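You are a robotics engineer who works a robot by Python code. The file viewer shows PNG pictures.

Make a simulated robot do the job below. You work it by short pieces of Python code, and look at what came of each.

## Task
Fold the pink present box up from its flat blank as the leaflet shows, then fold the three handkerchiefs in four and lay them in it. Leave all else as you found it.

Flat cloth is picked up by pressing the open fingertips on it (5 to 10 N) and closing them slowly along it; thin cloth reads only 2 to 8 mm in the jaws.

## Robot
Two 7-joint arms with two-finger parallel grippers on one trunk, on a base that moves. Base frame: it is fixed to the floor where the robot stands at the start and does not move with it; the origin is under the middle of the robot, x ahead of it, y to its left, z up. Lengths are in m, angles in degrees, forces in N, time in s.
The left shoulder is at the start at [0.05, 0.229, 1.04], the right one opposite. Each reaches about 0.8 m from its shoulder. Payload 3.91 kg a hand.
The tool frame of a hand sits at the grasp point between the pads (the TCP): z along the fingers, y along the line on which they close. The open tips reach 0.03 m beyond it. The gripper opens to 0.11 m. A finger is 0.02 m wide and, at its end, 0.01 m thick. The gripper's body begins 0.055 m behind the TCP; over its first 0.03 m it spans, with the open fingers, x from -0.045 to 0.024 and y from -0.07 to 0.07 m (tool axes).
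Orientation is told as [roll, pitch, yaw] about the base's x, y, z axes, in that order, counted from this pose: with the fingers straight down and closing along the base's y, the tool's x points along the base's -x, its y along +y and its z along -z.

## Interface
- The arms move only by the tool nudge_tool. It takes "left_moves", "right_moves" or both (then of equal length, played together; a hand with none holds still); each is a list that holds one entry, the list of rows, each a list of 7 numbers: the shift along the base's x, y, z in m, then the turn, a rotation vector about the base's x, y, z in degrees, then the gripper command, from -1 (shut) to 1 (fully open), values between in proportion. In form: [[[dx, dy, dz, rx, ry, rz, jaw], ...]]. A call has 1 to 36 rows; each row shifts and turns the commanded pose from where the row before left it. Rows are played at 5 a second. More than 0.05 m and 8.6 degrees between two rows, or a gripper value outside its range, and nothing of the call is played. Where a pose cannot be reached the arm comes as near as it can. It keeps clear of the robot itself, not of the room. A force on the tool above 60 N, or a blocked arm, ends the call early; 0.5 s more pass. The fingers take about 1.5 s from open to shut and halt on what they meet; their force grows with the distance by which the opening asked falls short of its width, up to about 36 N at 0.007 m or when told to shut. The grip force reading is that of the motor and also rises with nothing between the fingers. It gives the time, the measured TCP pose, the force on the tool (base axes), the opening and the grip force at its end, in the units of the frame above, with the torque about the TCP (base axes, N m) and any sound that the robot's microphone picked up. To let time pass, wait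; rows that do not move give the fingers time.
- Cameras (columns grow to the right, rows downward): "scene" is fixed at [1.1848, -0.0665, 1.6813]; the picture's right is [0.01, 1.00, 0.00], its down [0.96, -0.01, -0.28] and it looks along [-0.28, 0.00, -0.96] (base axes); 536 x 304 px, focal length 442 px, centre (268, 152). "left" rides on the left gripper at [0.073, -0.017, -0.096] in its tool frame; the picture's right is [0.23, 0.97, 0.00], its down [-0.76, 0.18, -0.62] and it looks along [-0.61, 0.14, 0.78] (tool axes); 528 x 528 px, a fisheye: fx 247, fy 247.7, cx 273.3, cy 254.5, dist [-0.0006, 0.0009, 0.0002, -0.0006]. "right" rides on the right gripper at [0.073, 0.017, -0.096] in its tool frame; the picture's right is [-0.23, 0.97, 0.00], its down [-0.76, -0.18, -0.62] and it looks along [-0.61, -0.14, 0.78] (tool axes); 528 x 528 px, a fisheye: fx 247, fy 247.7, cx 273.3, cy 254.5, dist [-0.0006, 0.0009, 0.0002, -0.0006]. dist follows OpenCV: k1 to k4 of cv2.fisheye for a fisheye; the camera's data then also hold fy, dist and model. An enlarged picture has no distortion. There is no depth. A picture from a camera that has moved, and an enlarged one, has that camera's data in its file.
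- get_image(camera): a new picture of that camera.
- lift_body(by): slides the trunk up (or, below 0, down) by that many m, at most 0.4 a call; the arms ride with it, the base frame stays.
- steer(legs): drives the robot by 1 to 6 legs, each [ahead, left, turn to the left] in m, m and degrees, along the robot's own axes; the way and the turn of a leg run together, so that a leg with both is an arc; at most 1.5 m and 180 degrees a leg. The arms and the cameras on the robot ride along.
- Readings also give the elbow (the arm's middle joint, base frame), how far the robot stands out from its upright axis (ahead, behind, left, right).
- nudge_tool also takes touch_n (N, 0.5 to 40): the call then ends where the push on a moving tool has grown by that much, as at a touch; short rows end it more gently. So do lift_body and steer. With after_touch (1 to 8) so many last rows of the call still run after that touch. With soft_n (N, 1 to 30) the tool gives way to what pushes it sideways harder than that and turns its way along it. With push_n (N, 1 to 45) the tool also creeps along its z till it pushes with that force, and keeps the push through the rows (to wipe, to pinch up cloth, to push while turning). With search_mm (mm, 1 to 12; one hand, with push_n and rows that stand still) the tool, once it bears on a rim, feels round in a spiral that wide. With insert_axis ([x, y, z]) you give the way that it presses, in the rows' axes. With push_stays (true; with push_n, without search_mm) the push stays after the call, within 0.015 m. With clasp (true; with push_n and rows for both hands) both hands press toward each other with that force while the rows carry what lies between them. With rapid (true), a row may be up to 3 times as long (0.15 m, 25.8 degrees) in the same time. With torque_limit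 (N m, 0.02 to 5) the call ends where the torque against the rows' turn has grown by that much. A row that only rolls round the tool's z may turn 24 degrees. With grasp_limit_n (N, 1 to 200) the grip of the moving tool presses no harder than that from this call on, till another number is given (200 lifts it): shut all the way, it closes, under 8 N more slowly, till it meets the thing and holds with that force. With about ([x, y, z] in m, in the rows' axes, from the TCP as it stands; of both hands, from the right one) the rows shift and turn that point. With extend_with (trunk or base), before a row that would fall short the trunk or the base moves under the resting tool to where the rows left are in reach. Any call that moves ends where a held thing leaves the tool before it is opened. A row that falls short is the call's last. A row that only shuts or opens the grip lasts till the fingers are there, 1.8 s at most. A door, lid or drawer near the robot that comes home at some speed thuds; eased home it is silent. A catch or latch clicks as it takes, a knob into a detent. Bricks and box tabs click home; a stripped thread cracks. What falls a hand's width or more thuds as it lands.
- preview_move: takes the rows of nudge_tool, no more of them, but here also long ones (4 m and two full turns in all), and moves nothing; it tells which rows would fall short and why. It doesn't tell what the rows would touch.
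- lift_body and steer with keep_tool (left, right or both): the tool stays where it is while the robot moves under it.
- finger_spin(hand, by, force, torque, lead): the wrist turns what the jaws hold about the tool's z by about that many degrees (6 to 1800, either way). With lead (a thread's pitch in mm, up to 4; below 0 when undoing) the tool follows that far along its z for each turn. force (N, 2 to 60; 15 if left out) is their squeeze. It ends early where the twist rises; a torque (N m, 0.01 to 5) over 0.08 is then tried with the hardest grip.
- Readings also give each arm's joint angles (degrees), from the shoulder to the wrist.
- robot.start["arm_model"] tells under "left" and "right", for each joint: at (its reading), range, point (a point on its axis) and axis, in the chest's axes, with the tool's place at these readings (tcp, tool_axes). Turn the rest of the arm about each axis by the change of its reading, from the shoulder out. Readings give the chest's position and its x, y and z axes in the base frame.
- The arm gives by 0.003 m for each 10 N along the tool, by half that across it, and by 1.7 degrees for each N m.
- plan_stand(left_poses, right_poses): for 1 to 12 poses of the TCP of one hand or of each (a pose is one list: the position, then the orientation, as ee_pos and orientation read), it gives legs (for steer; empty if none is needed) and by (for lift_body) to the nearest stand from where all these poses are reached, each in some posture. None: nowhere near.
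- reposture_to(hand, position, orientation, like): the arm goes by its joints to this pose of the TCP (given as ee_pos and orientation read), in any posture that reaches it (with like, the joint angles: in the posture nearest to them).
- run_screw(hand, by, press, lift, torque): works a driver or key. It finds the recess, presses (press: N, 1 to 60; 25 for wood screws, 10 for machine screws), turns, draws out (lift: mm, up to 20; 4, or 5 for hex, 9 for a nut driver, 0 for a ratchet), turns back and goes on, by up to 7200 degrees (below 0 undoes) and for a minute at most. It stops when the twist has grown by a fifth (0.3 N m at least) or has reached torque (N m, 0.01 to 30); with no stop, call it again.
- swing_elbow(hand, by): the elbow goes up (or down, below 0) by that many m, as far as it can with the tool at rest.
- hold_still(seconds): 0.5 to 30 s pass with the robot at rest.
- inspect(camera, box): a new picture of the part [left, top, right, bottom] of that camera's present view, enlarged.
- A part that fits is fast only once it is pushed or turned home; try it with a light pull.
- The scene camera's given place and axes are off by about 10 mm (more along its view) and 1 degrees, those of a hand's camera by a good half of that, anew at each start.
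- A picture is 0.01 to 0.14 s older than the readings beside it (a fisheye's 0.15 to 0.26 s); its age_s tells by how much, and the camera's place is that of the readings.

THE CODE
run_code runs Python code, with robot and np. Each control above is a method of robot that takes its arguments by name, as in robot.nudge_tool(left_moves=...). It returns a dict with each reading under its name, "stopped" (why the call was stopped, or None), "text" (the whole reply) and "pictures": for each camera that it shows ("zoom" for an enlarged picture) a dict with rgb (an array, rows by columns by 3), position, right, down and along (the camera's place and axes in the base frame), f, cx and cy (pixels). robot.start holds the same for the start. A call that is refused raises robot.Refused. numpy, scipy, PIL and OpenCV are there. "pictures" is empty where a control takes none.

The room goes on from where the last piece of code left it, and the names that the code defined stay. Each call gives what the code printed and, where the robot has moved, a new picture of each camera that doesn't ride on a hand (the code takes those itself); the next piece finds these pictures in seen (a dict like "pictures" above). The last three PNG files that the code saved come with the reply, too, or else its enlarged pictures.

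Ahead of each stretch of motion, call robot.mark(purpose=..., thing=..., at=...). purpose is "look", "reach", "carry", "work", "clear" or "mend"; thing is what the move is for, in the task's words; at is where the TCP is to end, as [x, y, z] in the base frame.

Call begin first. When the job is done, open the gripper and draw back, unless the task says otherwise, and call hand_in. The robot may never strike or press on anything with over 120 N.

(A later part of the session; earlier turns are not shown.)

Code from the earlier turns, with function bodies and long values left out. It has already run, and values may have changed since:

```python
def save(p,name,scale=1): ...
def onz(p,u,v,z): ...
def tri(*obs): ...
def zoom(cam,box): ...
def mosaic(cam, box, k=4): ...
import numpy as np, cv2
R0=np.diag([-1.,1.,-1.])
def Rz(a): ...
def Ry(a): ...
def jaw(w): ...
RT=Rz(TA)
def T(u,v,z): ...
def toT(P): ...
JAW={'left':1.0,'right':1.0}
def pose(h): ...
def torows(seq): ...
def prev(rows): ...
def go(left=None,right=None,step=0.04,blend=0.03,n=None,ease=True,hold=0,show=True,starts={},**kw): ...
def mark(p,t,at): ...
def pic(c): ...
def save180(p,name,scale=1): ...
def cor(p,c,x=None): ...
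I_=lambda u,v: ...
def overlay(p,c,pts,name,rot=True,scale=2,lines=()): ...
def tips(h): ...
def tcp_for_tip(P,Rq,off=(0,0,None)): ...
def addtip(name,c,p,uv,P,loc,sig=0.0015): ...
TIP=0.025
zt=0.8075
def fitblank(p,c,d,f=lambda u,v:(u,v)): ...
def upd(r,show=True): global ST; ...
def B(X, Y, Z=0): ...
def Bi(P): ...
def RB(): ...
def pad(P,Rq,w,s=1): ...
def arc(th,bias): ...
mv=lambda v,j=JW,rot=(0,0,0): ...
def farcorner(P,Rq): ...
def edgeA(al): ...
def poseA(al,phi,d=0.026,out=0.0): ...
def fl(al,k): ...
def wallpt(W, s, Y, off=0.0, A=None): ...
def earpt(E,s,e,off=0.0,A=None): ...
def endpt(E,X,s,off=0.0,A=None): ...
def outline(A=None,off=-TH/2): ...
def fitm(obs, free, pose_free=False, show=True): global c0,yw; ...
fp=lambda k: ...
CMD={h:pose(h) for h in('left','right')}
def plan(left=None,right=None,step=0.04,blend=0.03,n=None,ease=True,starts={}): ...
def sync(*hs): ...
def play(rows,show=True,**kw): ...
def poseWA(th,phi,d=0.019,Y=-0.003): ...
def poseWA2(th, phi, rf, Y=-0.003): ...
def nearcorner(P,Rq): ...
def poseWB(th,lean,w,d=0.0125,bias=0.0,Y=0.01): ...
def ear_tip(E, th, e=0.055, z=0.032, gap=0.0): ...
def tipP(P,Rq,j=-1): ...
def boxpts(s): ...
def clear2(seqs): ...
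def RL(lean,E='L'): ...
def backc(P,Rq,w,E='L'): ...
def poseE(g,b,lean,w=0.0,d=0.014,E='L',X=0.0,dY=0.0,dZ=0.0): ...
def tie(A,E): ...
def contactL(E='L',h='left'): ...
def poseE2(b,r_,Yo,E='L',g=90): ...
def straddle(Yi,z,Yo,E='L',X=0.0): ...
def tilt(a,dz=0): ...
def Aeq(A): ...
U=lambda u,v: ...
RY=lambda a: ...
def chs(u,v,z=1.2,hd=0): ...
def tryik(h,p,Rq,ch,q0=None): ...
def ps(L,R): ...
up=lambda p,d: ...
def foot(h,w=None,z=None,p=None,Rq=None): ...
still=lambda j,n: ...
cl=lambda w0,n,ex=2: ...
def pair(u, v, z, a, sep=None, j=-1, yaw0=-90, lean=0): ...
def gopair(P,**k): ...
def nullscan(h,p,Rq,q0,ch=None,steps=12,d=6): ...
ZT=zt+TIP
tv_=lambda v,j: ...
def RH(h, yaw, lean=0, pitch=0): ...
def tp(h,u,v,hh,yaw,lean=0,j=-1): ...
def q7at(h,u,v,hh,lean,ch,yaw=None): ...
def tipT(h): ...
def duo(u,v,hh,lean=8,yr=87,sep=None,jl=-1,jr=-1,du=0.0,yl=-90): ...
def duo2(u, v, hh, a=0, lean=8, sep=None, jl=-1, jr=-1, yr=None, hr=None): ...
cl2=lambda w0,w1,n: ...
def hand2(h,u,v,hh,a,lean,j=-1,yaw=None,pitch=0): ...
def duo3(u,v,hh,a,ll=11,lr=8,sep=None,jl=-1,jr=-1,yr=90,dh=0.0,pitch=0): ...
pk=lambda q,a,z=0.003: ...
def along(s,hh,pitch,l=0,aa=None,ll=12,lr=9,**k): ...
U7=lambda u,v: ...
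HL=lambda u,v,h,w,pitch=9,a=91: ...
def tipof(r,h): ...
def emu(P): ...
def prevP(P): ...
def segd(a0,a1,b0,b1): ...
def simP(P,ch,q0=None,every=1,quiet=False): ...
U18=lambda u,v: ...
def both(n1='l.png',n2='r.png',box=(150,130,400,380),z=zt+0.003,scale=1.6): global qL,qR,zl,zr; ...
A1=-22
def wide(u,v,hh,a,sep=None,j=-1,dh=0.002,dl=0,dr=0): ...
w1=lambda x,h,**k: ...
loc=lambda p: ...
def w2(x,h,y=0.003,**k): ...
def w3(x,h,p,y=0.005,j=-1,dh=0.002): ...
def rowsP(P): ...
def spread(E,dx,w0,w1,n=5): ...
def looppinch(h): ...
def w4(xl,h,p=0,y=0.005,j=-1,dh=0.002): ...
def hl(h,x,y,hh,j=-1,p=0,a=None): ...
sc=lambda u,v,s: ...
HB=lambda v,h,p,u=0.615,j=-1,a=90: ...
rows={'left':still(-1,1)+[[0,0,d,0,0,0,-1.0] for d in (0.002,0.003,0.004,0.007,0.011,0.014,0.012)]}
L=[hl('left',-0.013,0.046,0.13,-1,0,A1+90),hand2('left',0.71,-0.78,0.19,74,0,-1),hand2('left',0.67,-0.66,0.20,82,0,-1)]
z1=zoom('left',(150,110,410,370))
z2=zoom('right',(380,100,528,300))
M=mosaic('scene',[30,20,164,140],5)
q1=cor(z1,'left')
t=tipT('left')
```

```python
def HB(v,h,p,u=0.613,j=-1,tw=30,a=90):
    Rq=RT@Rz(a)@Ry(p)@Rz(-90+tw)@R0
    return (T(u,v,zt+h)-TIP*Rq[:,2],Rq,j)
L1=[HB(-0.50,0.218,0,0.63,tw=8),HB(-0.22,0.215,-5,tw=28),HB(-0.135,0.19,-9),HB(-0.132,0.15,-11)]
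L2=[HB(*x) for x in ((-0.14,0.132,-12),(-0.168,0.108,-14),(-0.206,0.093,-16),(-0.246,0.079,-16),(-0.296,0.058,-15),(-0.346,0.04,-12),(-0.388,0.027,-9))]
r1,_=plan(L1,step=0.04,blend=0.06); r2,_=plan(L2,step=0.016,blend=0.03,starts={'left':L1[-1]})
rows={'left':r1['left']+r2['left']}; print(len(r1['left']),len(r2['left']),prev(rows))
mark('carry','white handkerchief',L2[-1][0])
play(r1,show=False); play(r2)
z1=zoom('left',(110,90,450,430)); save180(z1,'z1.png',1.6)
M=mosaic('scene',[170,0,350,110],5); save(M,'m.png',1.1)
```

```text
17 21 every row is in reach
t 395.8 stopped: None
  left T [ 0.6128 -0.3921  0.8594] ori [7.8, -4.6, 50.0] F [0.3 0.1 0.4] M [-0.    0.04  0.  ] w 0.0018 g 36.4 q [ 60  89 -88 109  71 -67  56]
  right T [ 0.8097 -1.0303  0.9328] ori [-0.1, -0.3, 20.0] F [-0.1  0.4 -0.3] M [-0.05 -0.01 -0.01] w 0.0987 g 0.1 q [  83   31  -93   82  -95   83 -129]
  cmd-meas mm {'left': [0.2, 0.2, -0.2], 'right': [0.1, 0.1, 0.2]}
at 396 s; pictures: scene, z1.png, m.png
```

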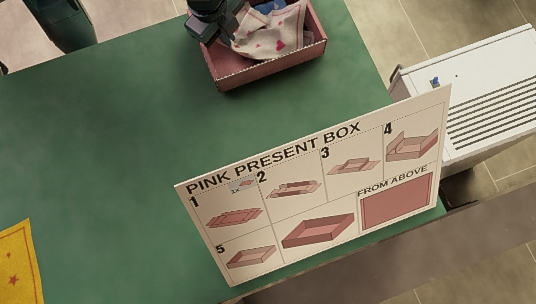

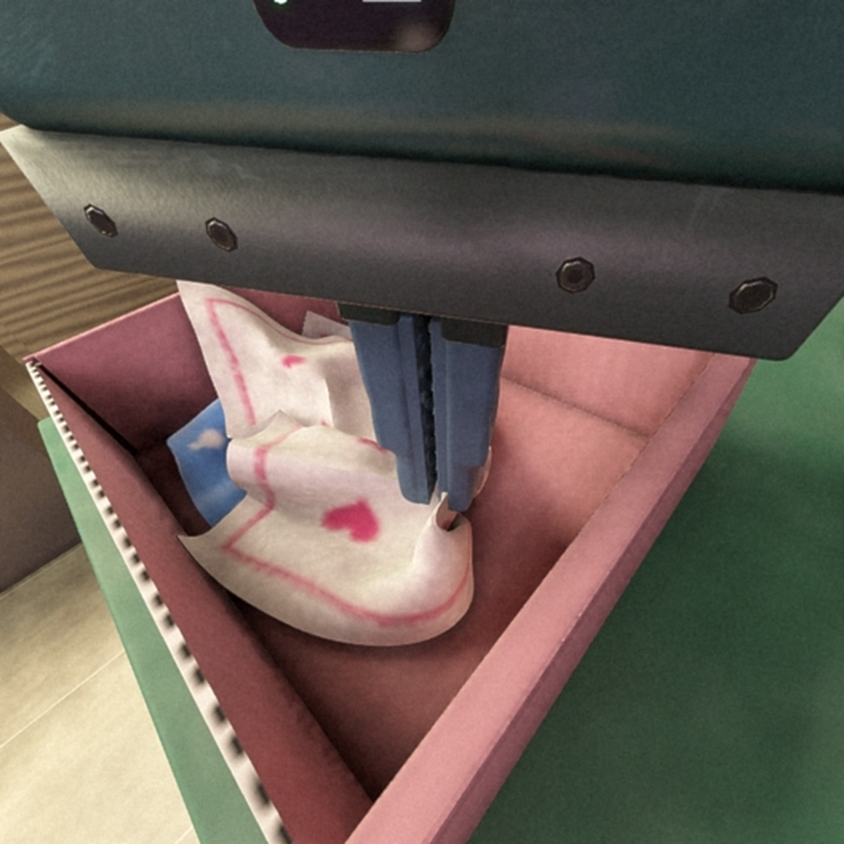

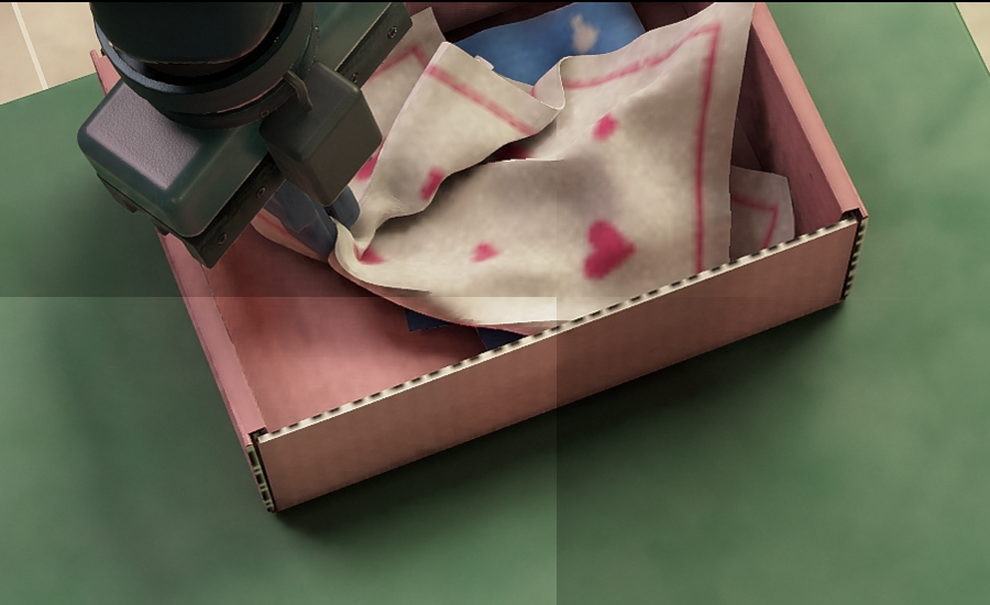

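```python
L=[HB(-0.365,0.09,-5,tw=28),HB(-0.34,0.19,0,tw=20),HB(-0.35,0.30,0,tw=10),HB(-0.44,0.325,0,0.65,tw=3),HB(-0.60,0.30,0,0.72,tw=0)]
rows,seqs=plan(L,step=0.028,blend=0.06); print(len(rows['left']),prev(rows))
mark('mend','white handkerchief',L[-1][0])
play(rows)
z1=zoom('left',(150,90,410,350)); save180(z1,'z1.png',1.6)
M=mosaic('scene',[20,20,200,190],5); save(M,'m.png',1.0)
Mb=mosaic('scene',[170,0,350,110],5); save(Mb,'m2.png',1.0)
```

```text
22 every row is in reach
t 400.9 stopped: None
  left T [ 0.7207 -0.6009  1.1322] ori [0.1, 0.2, 20.4] F [ 0.2 -0.3  0.1] M [0.03 0.05 0.04] w 0.0018 g 36.4 q [ 101   57  -81  103  101 -106   49]
  right T [ 0.8097 -1.0303  0.9328] ori [-0.1, -0.4, 20.0] F [-0.5  0.3 -0.2] M [-0.02 -0.09 -0.01] w 0.0987 g 0.0 q [  83   31  -93   82  -95   82 -129]
  cmd-meas mm {'left': [-0.7, 0.9, 0.3], 'right': [0.1, 0.1, 0.2]}
at 402 s; pictures: scene, z1.png, m.png, m2.png
```

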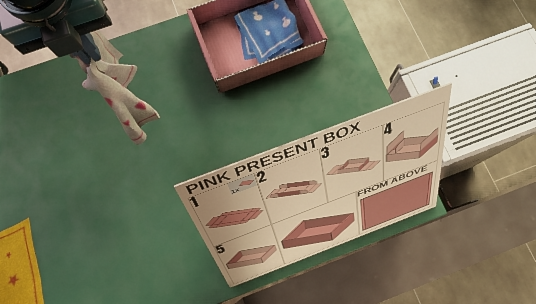

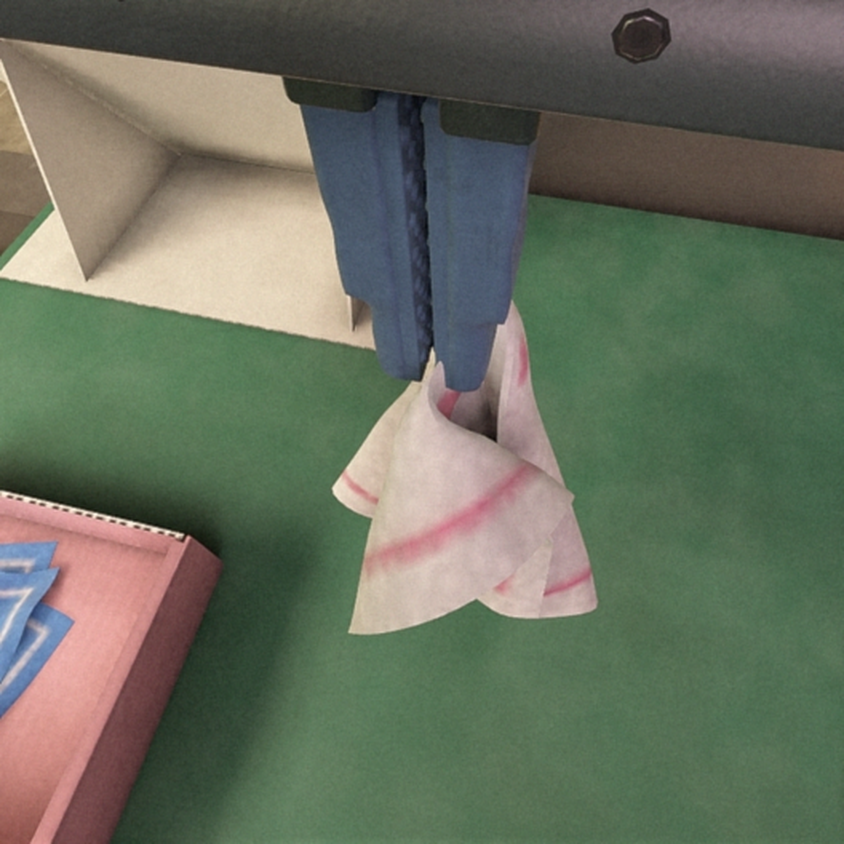

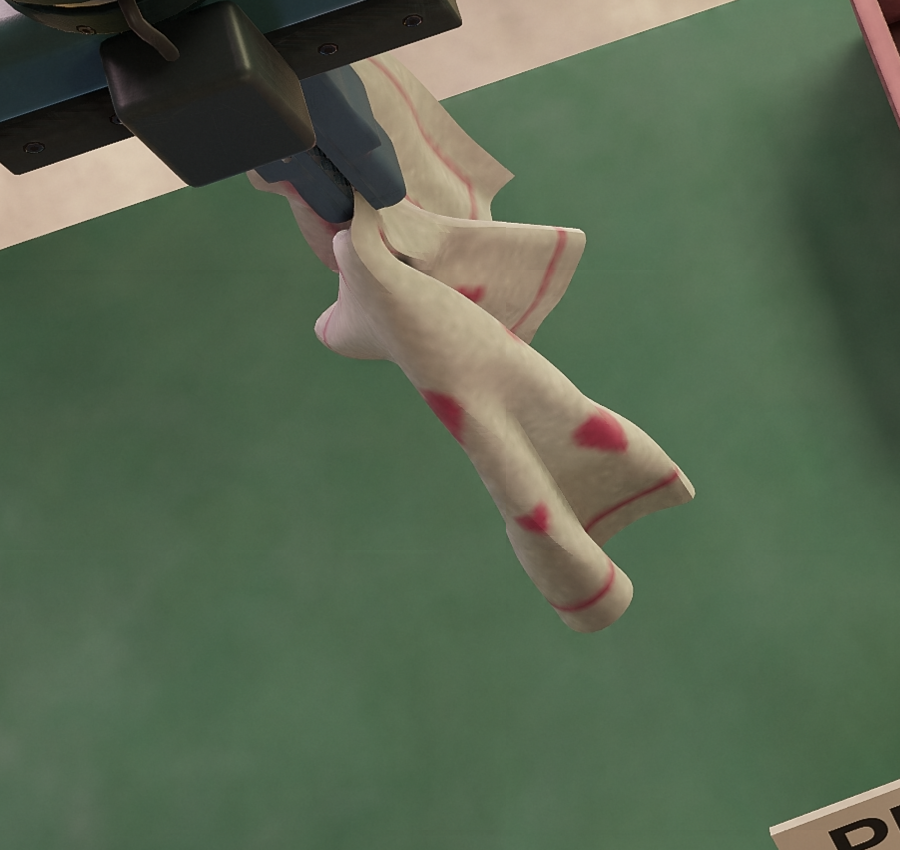

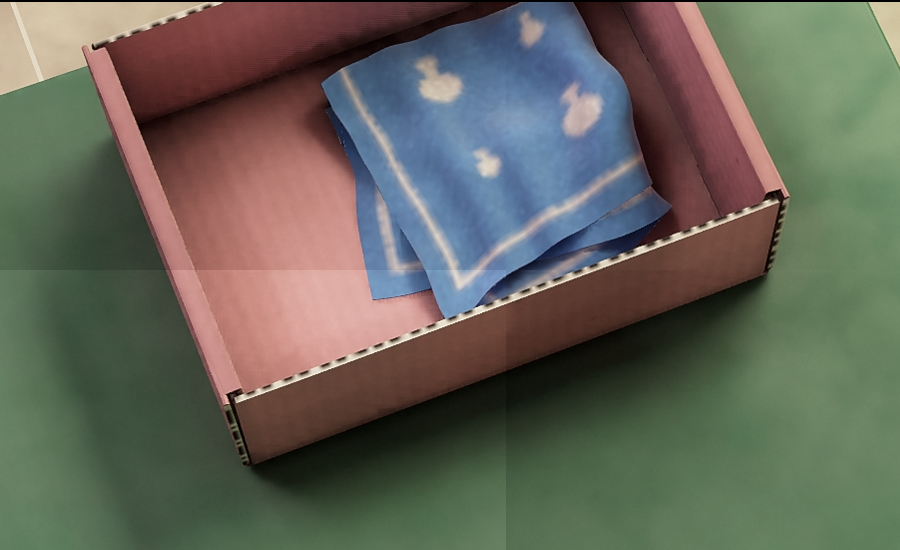

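```python
A3=30; E3=(Rz(A3)@np.array([1,0,0]))[:2]; S3=np.array([0.60,-0.82])
H3=lambda s,h,j=-1:(T(*(S3+s*E3),ZT+h),RY(A3),j)
L1=[(T(0.65,-0.75,ZT+0.275),RY(18),-1),H3(-0.005,0.24)]
L2=[H3(0.04,0.197),H3(0.12,0.118),H3(0.20,0.048),H3(0.235,0.016)]
r1,s1=plan(L1,step=0.035,blend=0.05); r2,s2=plan(L2,step=0.02,blend=0.03,starts={'left':L1[-1]})
rows={'left':r1['left']+r2['left']}; print(len(rows['left']),prev(rows),clear2(s1).min(),clear2(s2).min())
mark('mend','white handkerchief',L2[-1][0])
play(rows)
z1=zoom('left',(110,0,450,340)); save180(z1,'z1.png',1.6)
M=mosaic('scene',[0,50,180,230],5); save(M,'m.png',1.0)
pr=pic('right'); save180(pr,'r.png',1.6)
```

```text
29 every row is in reach 0.1484471713697818 0.13328754740642548
t 408.9 stopped: None
  left T [ 0.8044 -0.7025  0.8485] ori [0.3, -0.1, 50.3] F [ 0.2 -0.2  0.8] M [ 0.02  0.05 -0.01] w 0.0018 g 36.0 q [  78   32 -100   78   83  -72   79]
  right T [ 0.8096 -1.0303  0.9329] ori [-0.1, -0.4, 20.0] F [-0.1  0.3 -0.5] M [-0.04 -0.01  0.  ] w 0.0987 g 0.0 q [  83   31  -93   82  -95   83 -129]
  cmd-meas mm {'left': [-0.9, 0.0, 0.0], 'right': [0.2, 0.0, 0.1]}
at 409 s; pictures: scene, z1.png, m.png, r.png
```

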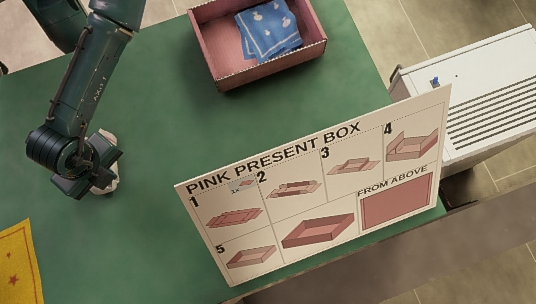

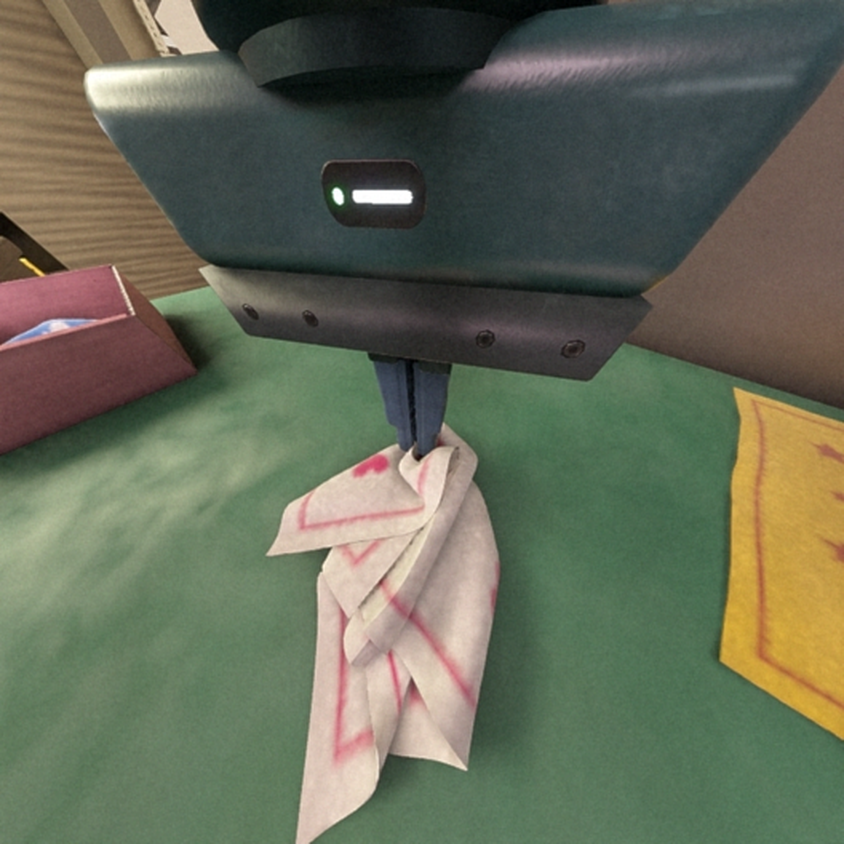

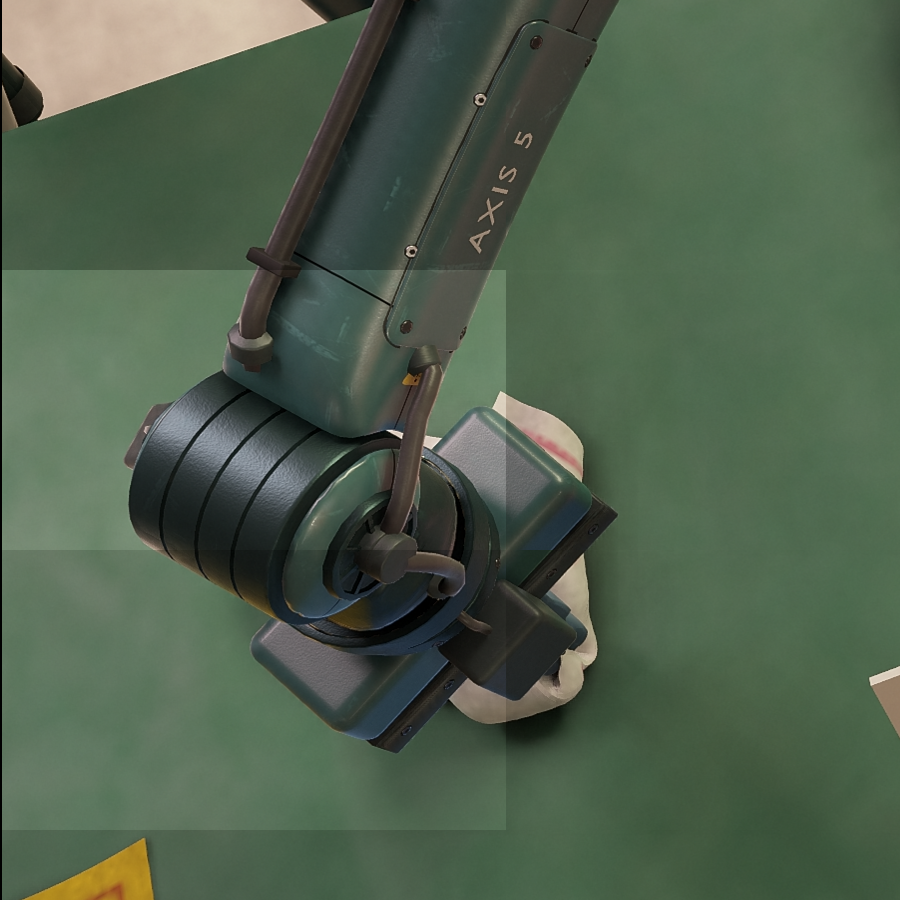

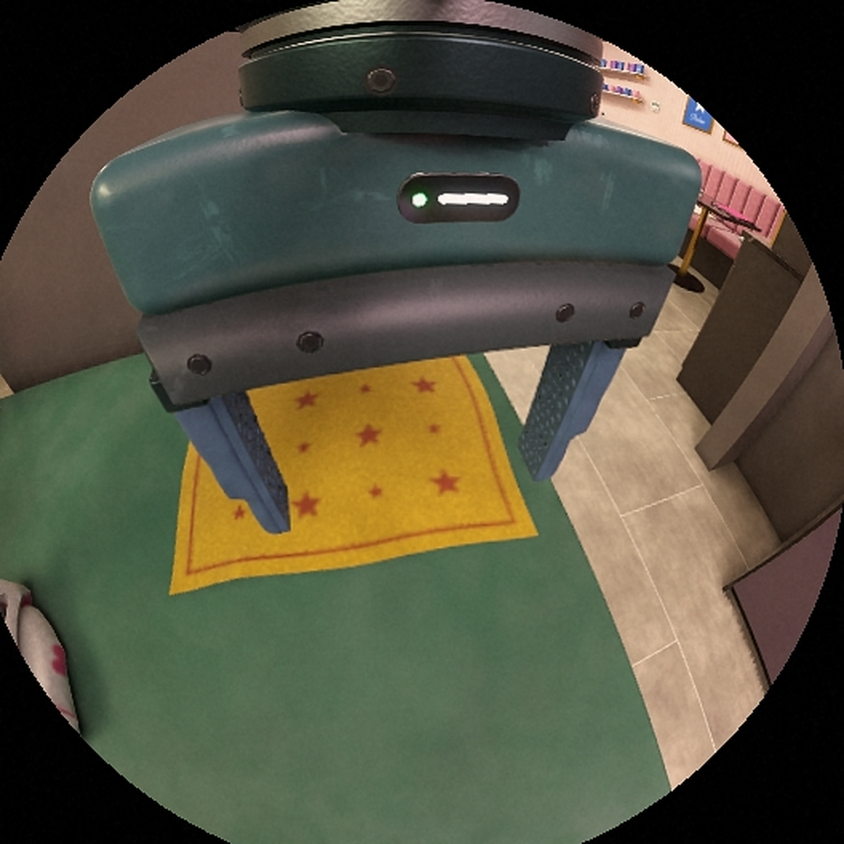

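```python
q1=cor(z1,'left')
for a in [(267,555),(297,844),(318,575),(348,617),(360,665),(467,769),(378,780),(410,680)]:
    p=pk(q1,U(*a),0.006); print(a,p,np.linalg.norm(p-tipT('left')[:2]).round(3))
za=zoom('left',(215,130,375,290)); save180(za,'z1.png',1.8)
zb=zoom('left',(225,0,385,160)); save180(zb,'z2.png',1.8)
```

```text
(267, 555) [ 0.6988 -0.6875] 0.107
(297, 844) [ 0.6754 -0.7728] 0.147
(318, 575) [ 0.7138 -0.7161] 0.092
(348, 617) [ 0.7156 -0.741 ] 0.097
(360, 665) [ 0.7108 -0.7572] 0.108
(467, 769) [ 0.7227 -0.8041] 0.13
(378, 780) [ 0.6997 -0.783 ] 0.132
(410, 680) [ 0.7227 -0.7756] 0.11
at 409 s; pictures: z1.png, z2.png
```

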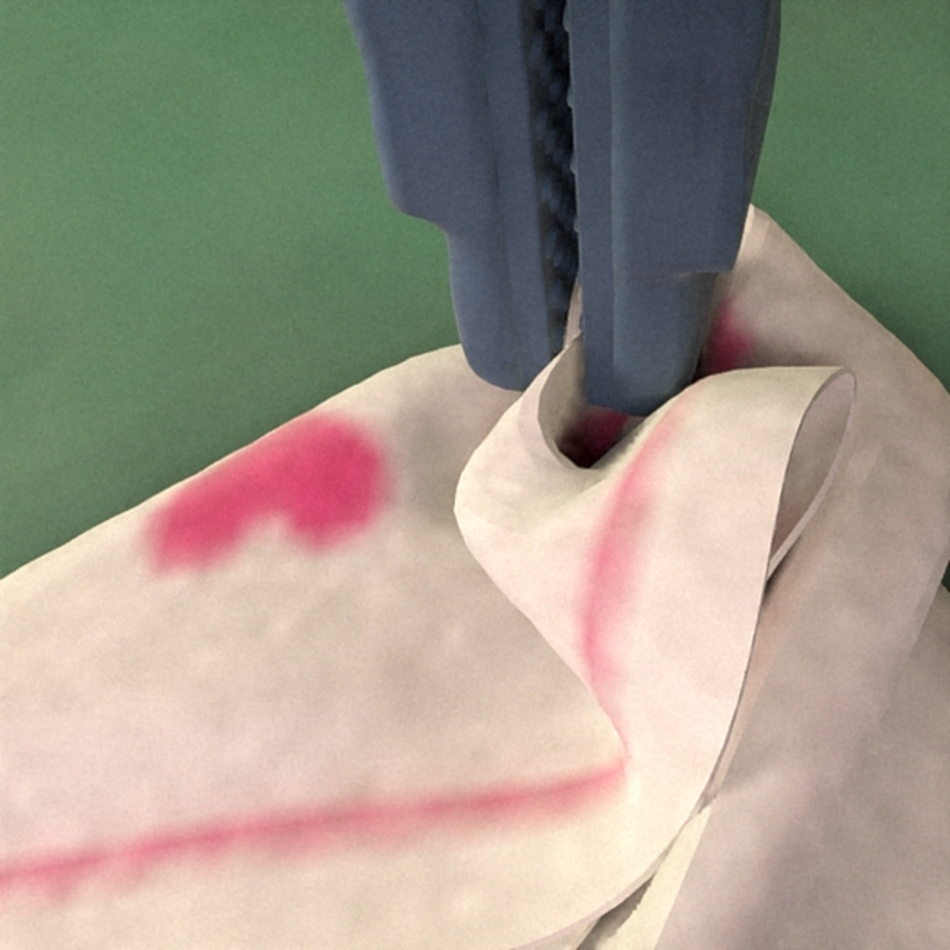

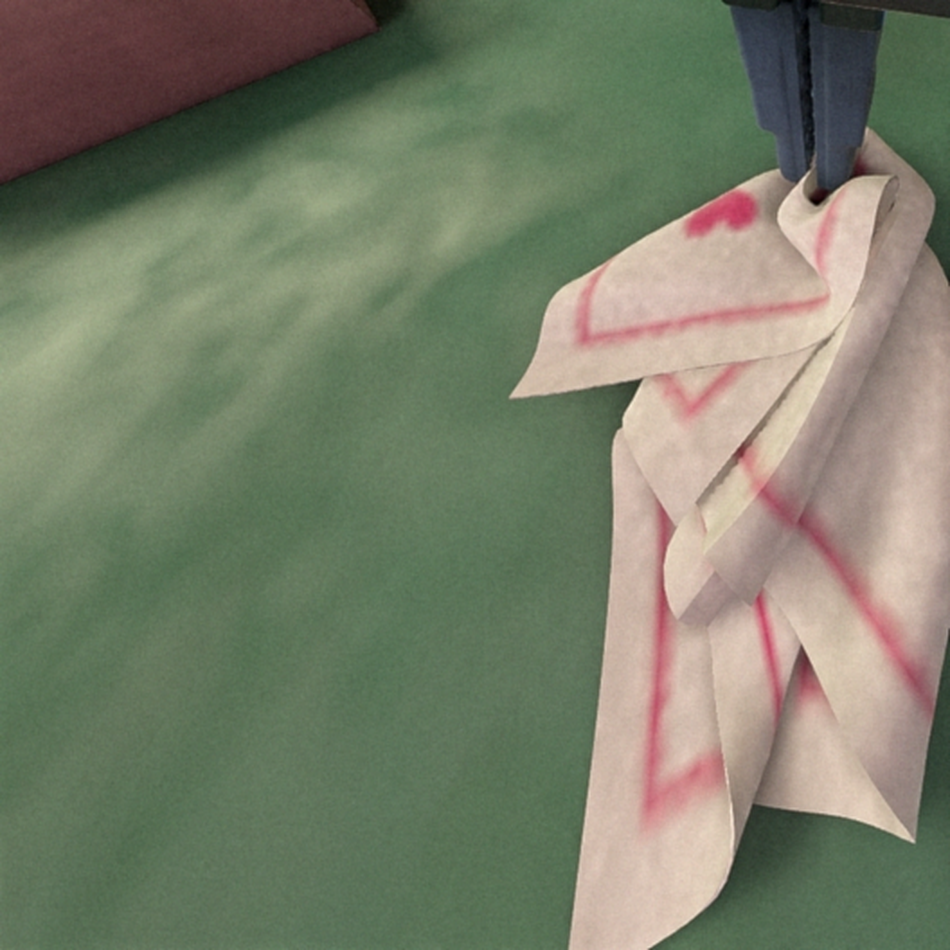

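```python
X,e=tri((q1,*U(267,555)),(cor(M,'scene'),500,392)); X=toT(X); print('a',X[:2],X[2]-zt,e)
for a in [(285,510),(325,546),(425,527),(318,575)]: print(a,pk(q1,U(*a),0.008))
P0=[H3(0.236,0.016,jaw(0.012)),H3(0.237,0.018,jaw(0.02)),H3(0.237,0.032,jaw(0.02))]
r0=torows([(*CMD['left'],-1)]+P0)
L=[H3(0.235,0.06,jaw(0.018)),(T(0.75,-0.68,ZT+0.08),RY(-30),jaw(0.008)),(T(0.70,-0.683,ZT+0.06),RY(-85),-1),(T(0.698,-0.686,ZT+0.04),RY(-90),-1)]
R=[(T(0.74,-0.99,ZT+0.10),RY(-40),jaw(0.04)),(T(0.68,-0.90,ZT+0.08),RY(-90),-1)]
rows,seqs=plan(L,R,step=0.042,starts={'left':P0[-1]})
rows={'left':r0+rows['left'],'right':still(JAW['right'],3)+rows['right']}; print(len(rows['left']),prev(rows),clear2(seqs).min())
mark('mend','white handkerchief',L[-1][0])
play(rows)
both(box=(110,80,430,400))
M=mosaic('scene',[20,100,154,220],6); save(M,'m.png',1.0)
```

```text
a [ 0.698  -0.6906] 0.013563495068746212 [0.0036 0.0036]
(285, 510) [ 0.7164 -0.6728]
(325, 546) [ 0.7235 -0.7079]
(425, 527) [ 0.7683 -0.7421]
(318, 575) [ 0.7144 -0.7168]
23 every row is in reach 0.07218032973047431
t 414.2 stopped: None
  left T [ 0.6994 -0.6855  0.8725] ori [0.2, 0.1, -69.6] F [ 0.  -0.2  0.5] M [0.02 0.02 0.01] w 0.0 g 21.8 q [  83   46 -106  108   78  -71  -25]
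  right T [ 0.6801 -0.8994  0.9114] ori [0.0, 0.3, -69.6] F [-0.4  0.4 -0.4] M [-0.04 -0.07  0.02] w 0.0 g 0.0 q [  76   20  -92  102 -104   86   -8]
  cmd-meas mm {'left': [-1.4, -0.5, 0.0], 'right': [-0.1, -0.6, 1.1]}
at 414 s; pictures: scene, l.png, r.png, m.png
```

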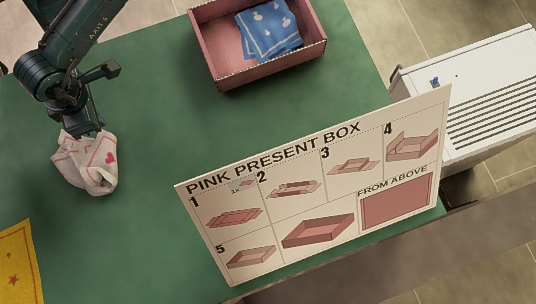

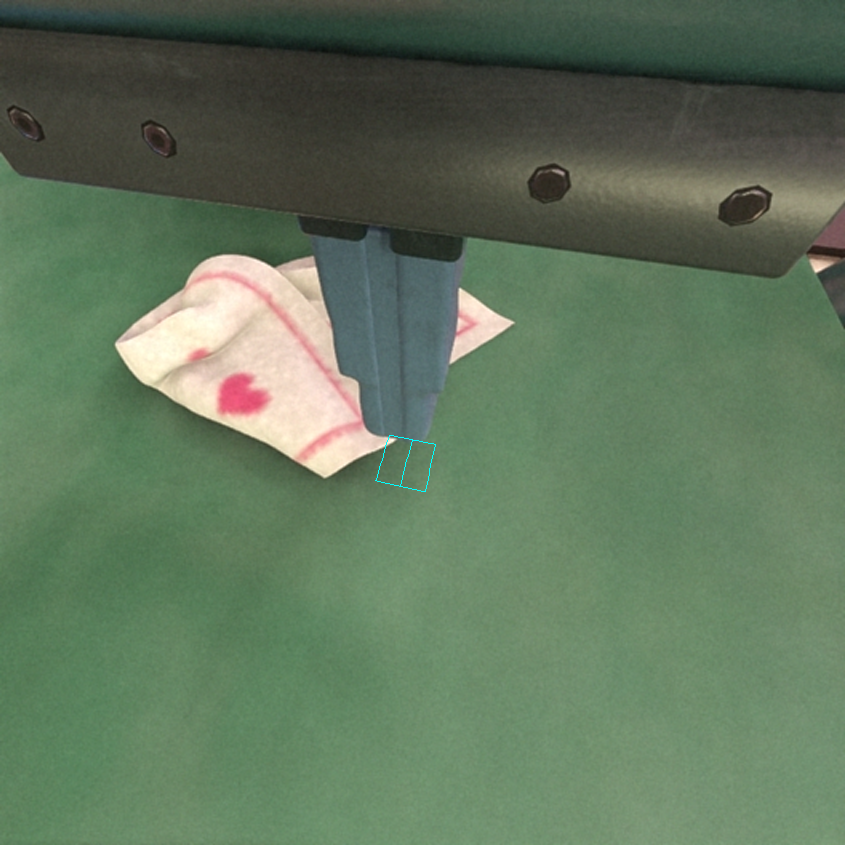

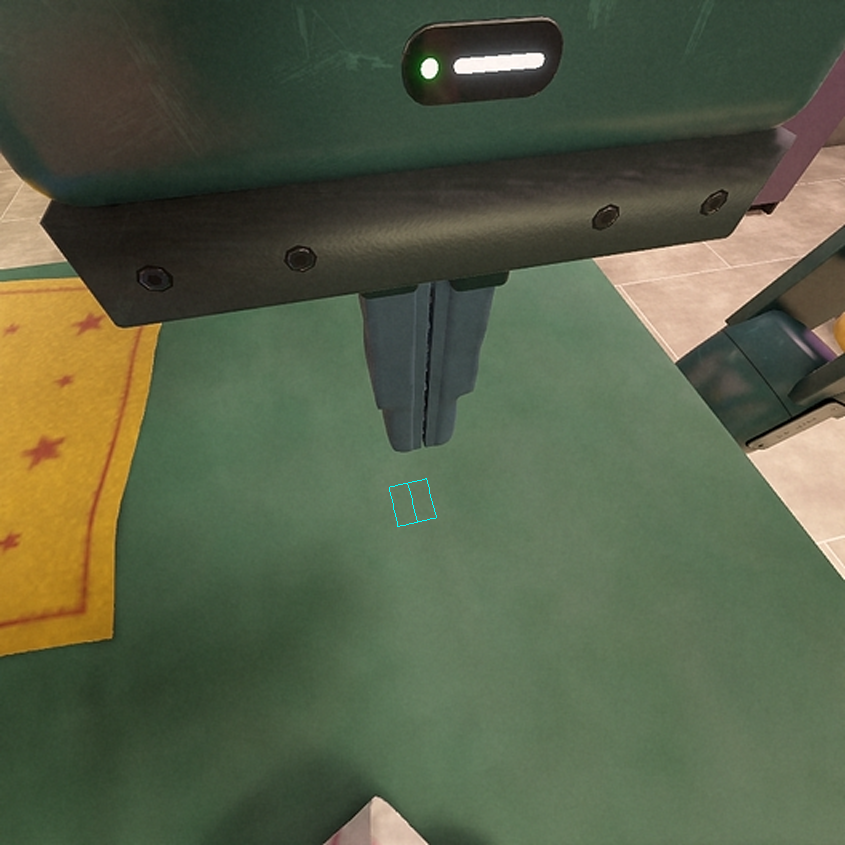

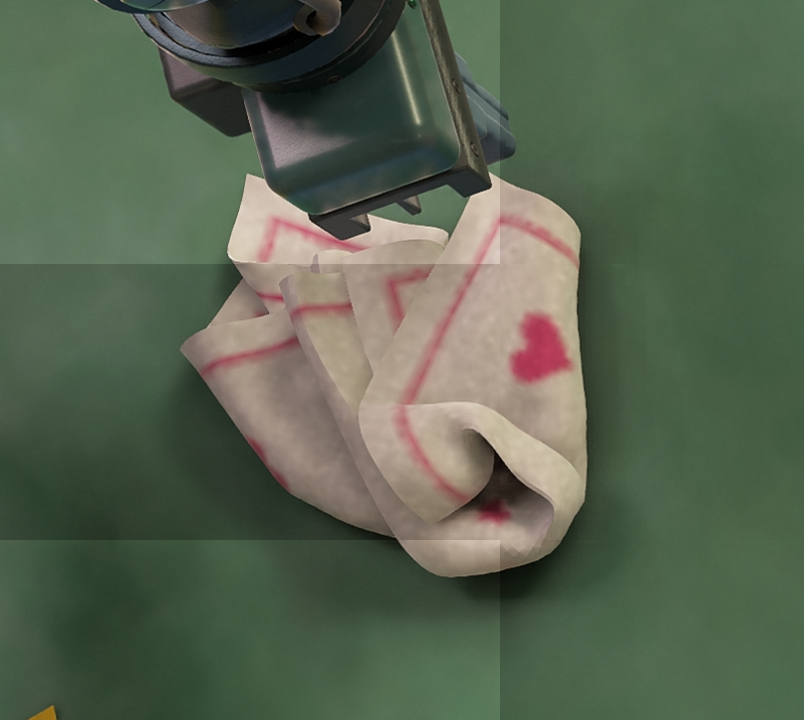

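```python
L=[(T(0.7025,-0.690,ZT+0.004),RY(-90),-1)]
mark('mend','white handkerchief',T(0.66,-0.60,ZT))
go(L,n=4,show=False)
play({'left':still(-1,4)},push_n=4,show=False)
d=np.array([-0.035,0.09,0]); ws=np.array([1,2,3,3,3,3,2,1])/18
play({'left':[tv_(d*w,-1) for w in ws]},push_n=3)
zl=zoom('left',(110,110,430,430)); qL=cor(zl,'left'); save180(zl,'l.png',1.6)
M=mosaic('scene',[20,90,174,220],6); save(M,'m.png',1.0)
pr=pic('right'); save180(pr,'r.png',1.6)
```

```text
t 418.4 stopped: None
  left T [ 0.6682 -0.6001  0.832 ] ori [0.3, 0.1, -69.6] F [ 0.7 -0.8  3.4] M [0.01 0.02 0.  ] w 0.0 g 21.8 q [  78   60 -109  111   72  -65  -34]
  right T [ 0.6801 -0.8997  0.9119] ori [0.0, 0.3, -69.5] F [-0.2  0.3 -0.5] M [-0.03 -0.04  0.01] w 0.0 g 0.1 q [  76   20  -92  102 -104   86   -8]
  cmd-meas mm {'left': [0.0, 0.0, 0.0], 'right': [0.0, 0.0, 0.0]}
at 418 s; pictures: scene, l.png, m.png, r.png
```

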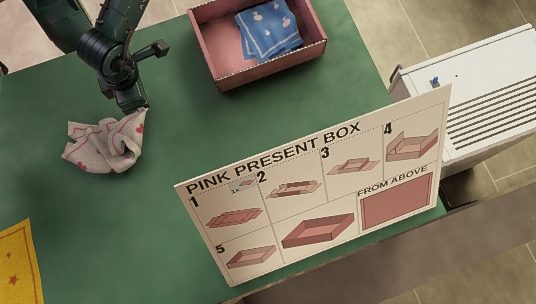

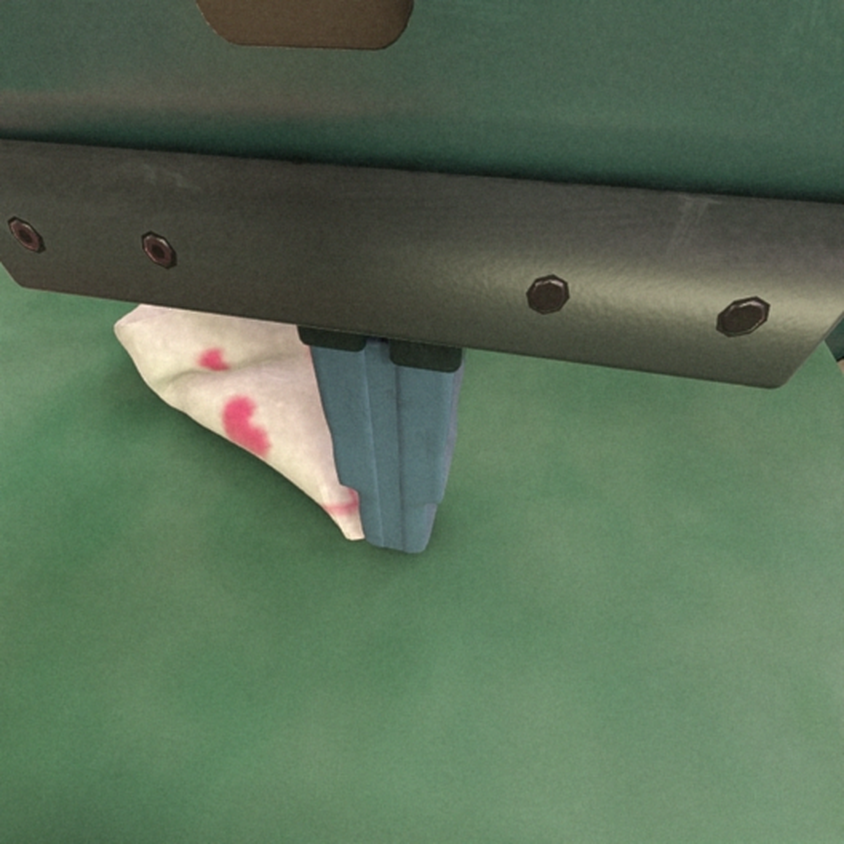

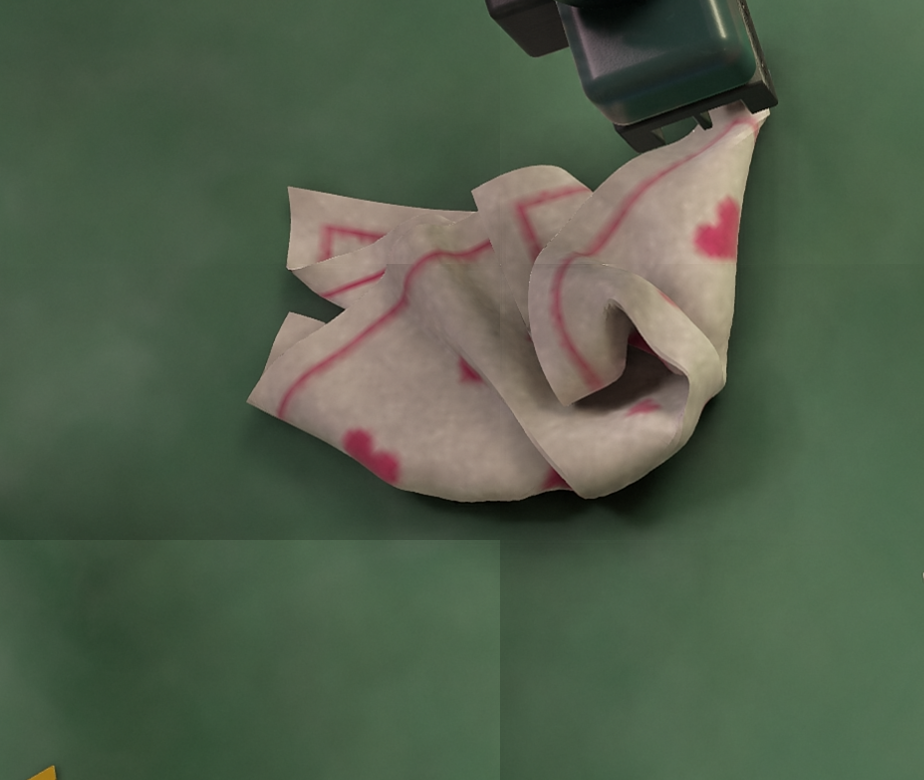

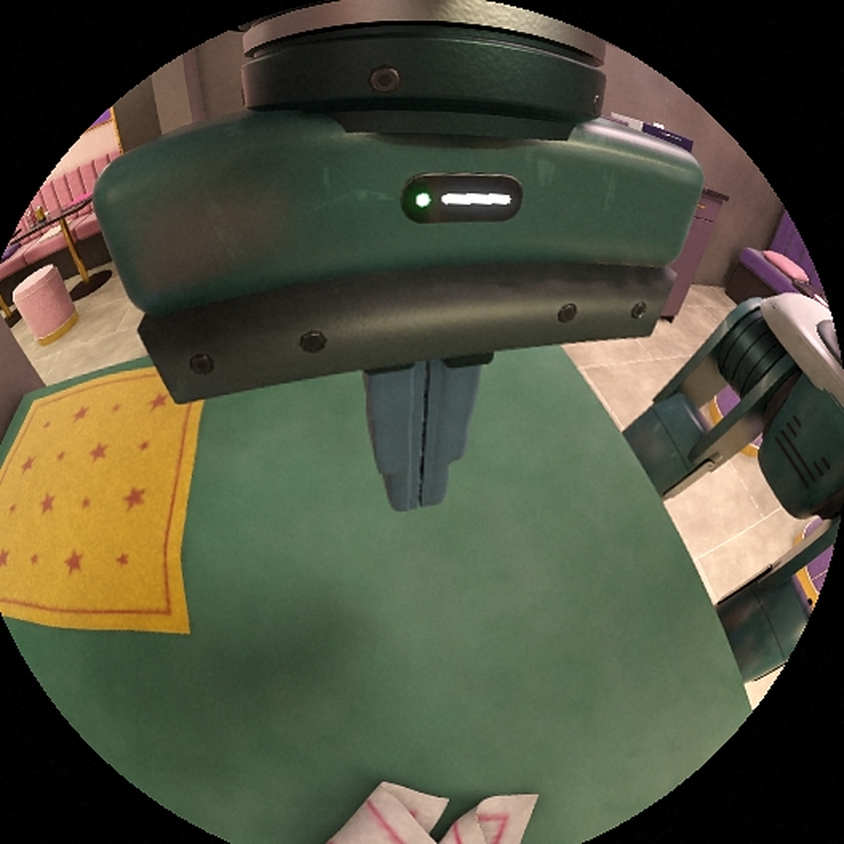

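```python
qS=cor(M,'scene'); qr=cor(pr,'right')
c=pk(qr,U(538,794),0.002); print(c,pk(qS,(288,186),0.002),pk(qS,(288,267),0.004),pk(qS,(470,211),0.002))
c=(c+pk(qS,(288,186),0.002))/2
tg=c+np.array([0.008,0.006])
R=[(T(tg[0],tg[1]-0.02,ZT+0.045),RY(-52),-1),(T(*tg,ZT+0.022),RY(-48),-1)]
rows,seqs=plan(right=R,step=0.035); print(prev(rows),clear2(seqs).round(3))
if clear2(seqs).min()>0.018:
    mark('mend','white handkerchief',R[-1][0])
    play(rows)
    zr=zoom('right',(130,110,410,390)); qR=cor(zr,'right'); overlay(zr,'right',[],'r.png',scale=1.6,lines=foot('right',z=zt+0.002))
```

```text
[ 0.6497 -0.7504] [ 0.6496 -0.7514] [ 0.6789 -0.7577] [ 0.6808 -0.6953]
every row is in reach [0.161 0.154 0.14  0.117 0.096 0.077 0.062 0.049 0.037 0.027 0.022]
t 420.8 stopped: None
  left T [ 0.6682 -0.6001  0.832 ] ori [0.3, 0.1, -69.6] F [ 0.6 -0.5  3.5] M [0.03 0.02 0.  ] w 0.0 g 21.7 q [  78   60 -109  111   72  -65  -34]
  right T [ 0.6584 -0.7442  0.8542] ori [0.2, -0.1, -27.6] F [-0.1 -0.1 -0.3] M [ 0.   -0.02  0.  ] w 0.0 g 0.0 q [  72   -9  -99   75 -106   80  -46]
  cmd-meas mm {'left': [0.0, 0.0, 0.0], 'right': [-0.8, -0.7, 0.3]}
at 421 s; pictures: scene, r.png
```

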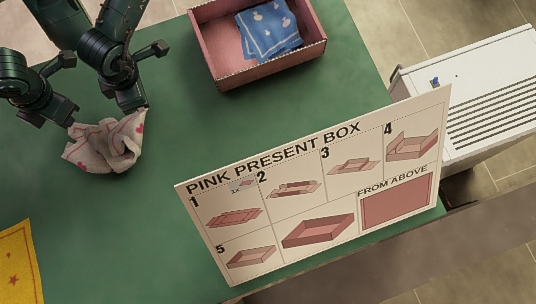

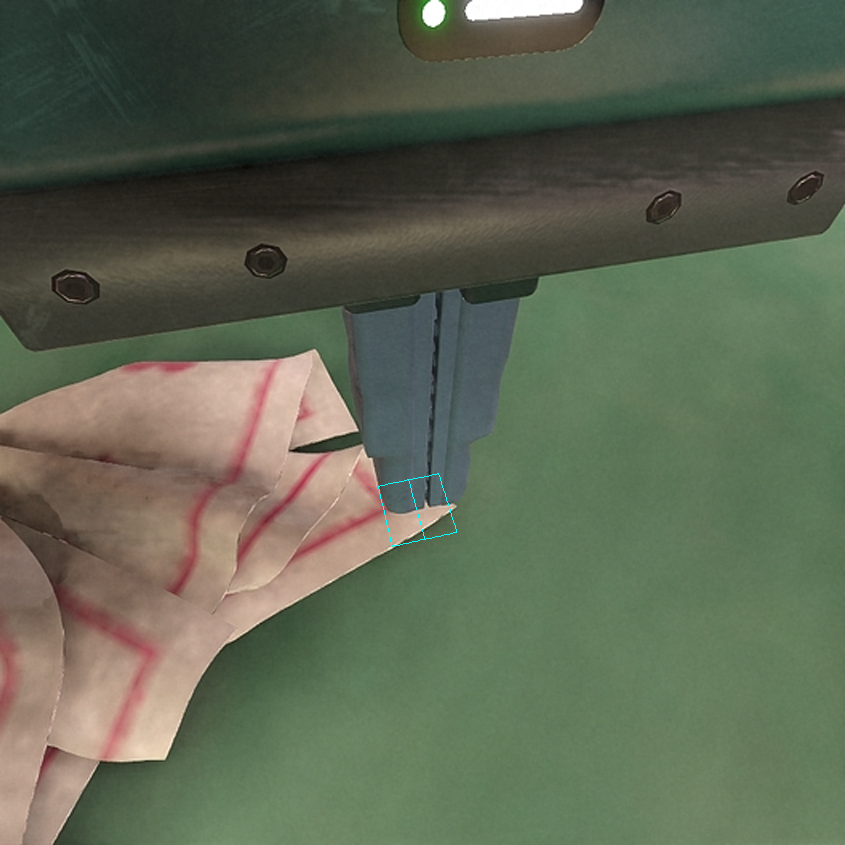

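```python
R=[(T(0.659,-0.746,ZT+0.006),RY(-48),-1)]
mark('mend','white handkerchief',T(0.655,-0.828,ZT))
go(right=R,n=3,show=False)
play({'right':still(-1,4)},push_n=4,show=False)
d=np.array([-0.004,-0.082,0]); ws=np.array([1,2,3,3,3,3,2,1])/18
play({'right':[tv_(d*w,-1) for w in ws]},push_n=3)
zr=zoom('right',(130,40,470,380)); qR=cor(zr,'right'); save180(zr,'r.png',1.6)
M=mosaic('scene',[10,90,174,220],6); save(M,'m.png',1.0)
zl=zoom('left',(110,110,430,430)); qL=cor(zl,'left'); save180(zl,'l.png',1.6)
```

```text
t 424.7 stopped: None
  left T [ 0.6681 -0.6003  0.8321] ori [0.3, 0.1, -69.6] F [ 0.2 -0.8  3.6] M [ 0.01 -0.    0.  ] w 0.0 g 21.7 q [  78   60 -109  111   72  -65  -34]
  right T [ 0.6542 -0.8267  0.8356] ori [0.6, -0.1, -27.6] F [0.4 2.  2. ] M [ 0.01 -0.03 -0.02] w 0.0 g 0.2 q [  72    6 -102   91 -109   77  -43]
  cmd-meas mm {'left': [0.0, 0.0, 0.0], 'right': [0.0, 0.0, 0.0]}
at 425 s; pictures: scene, r.png, m.png, l.png
```

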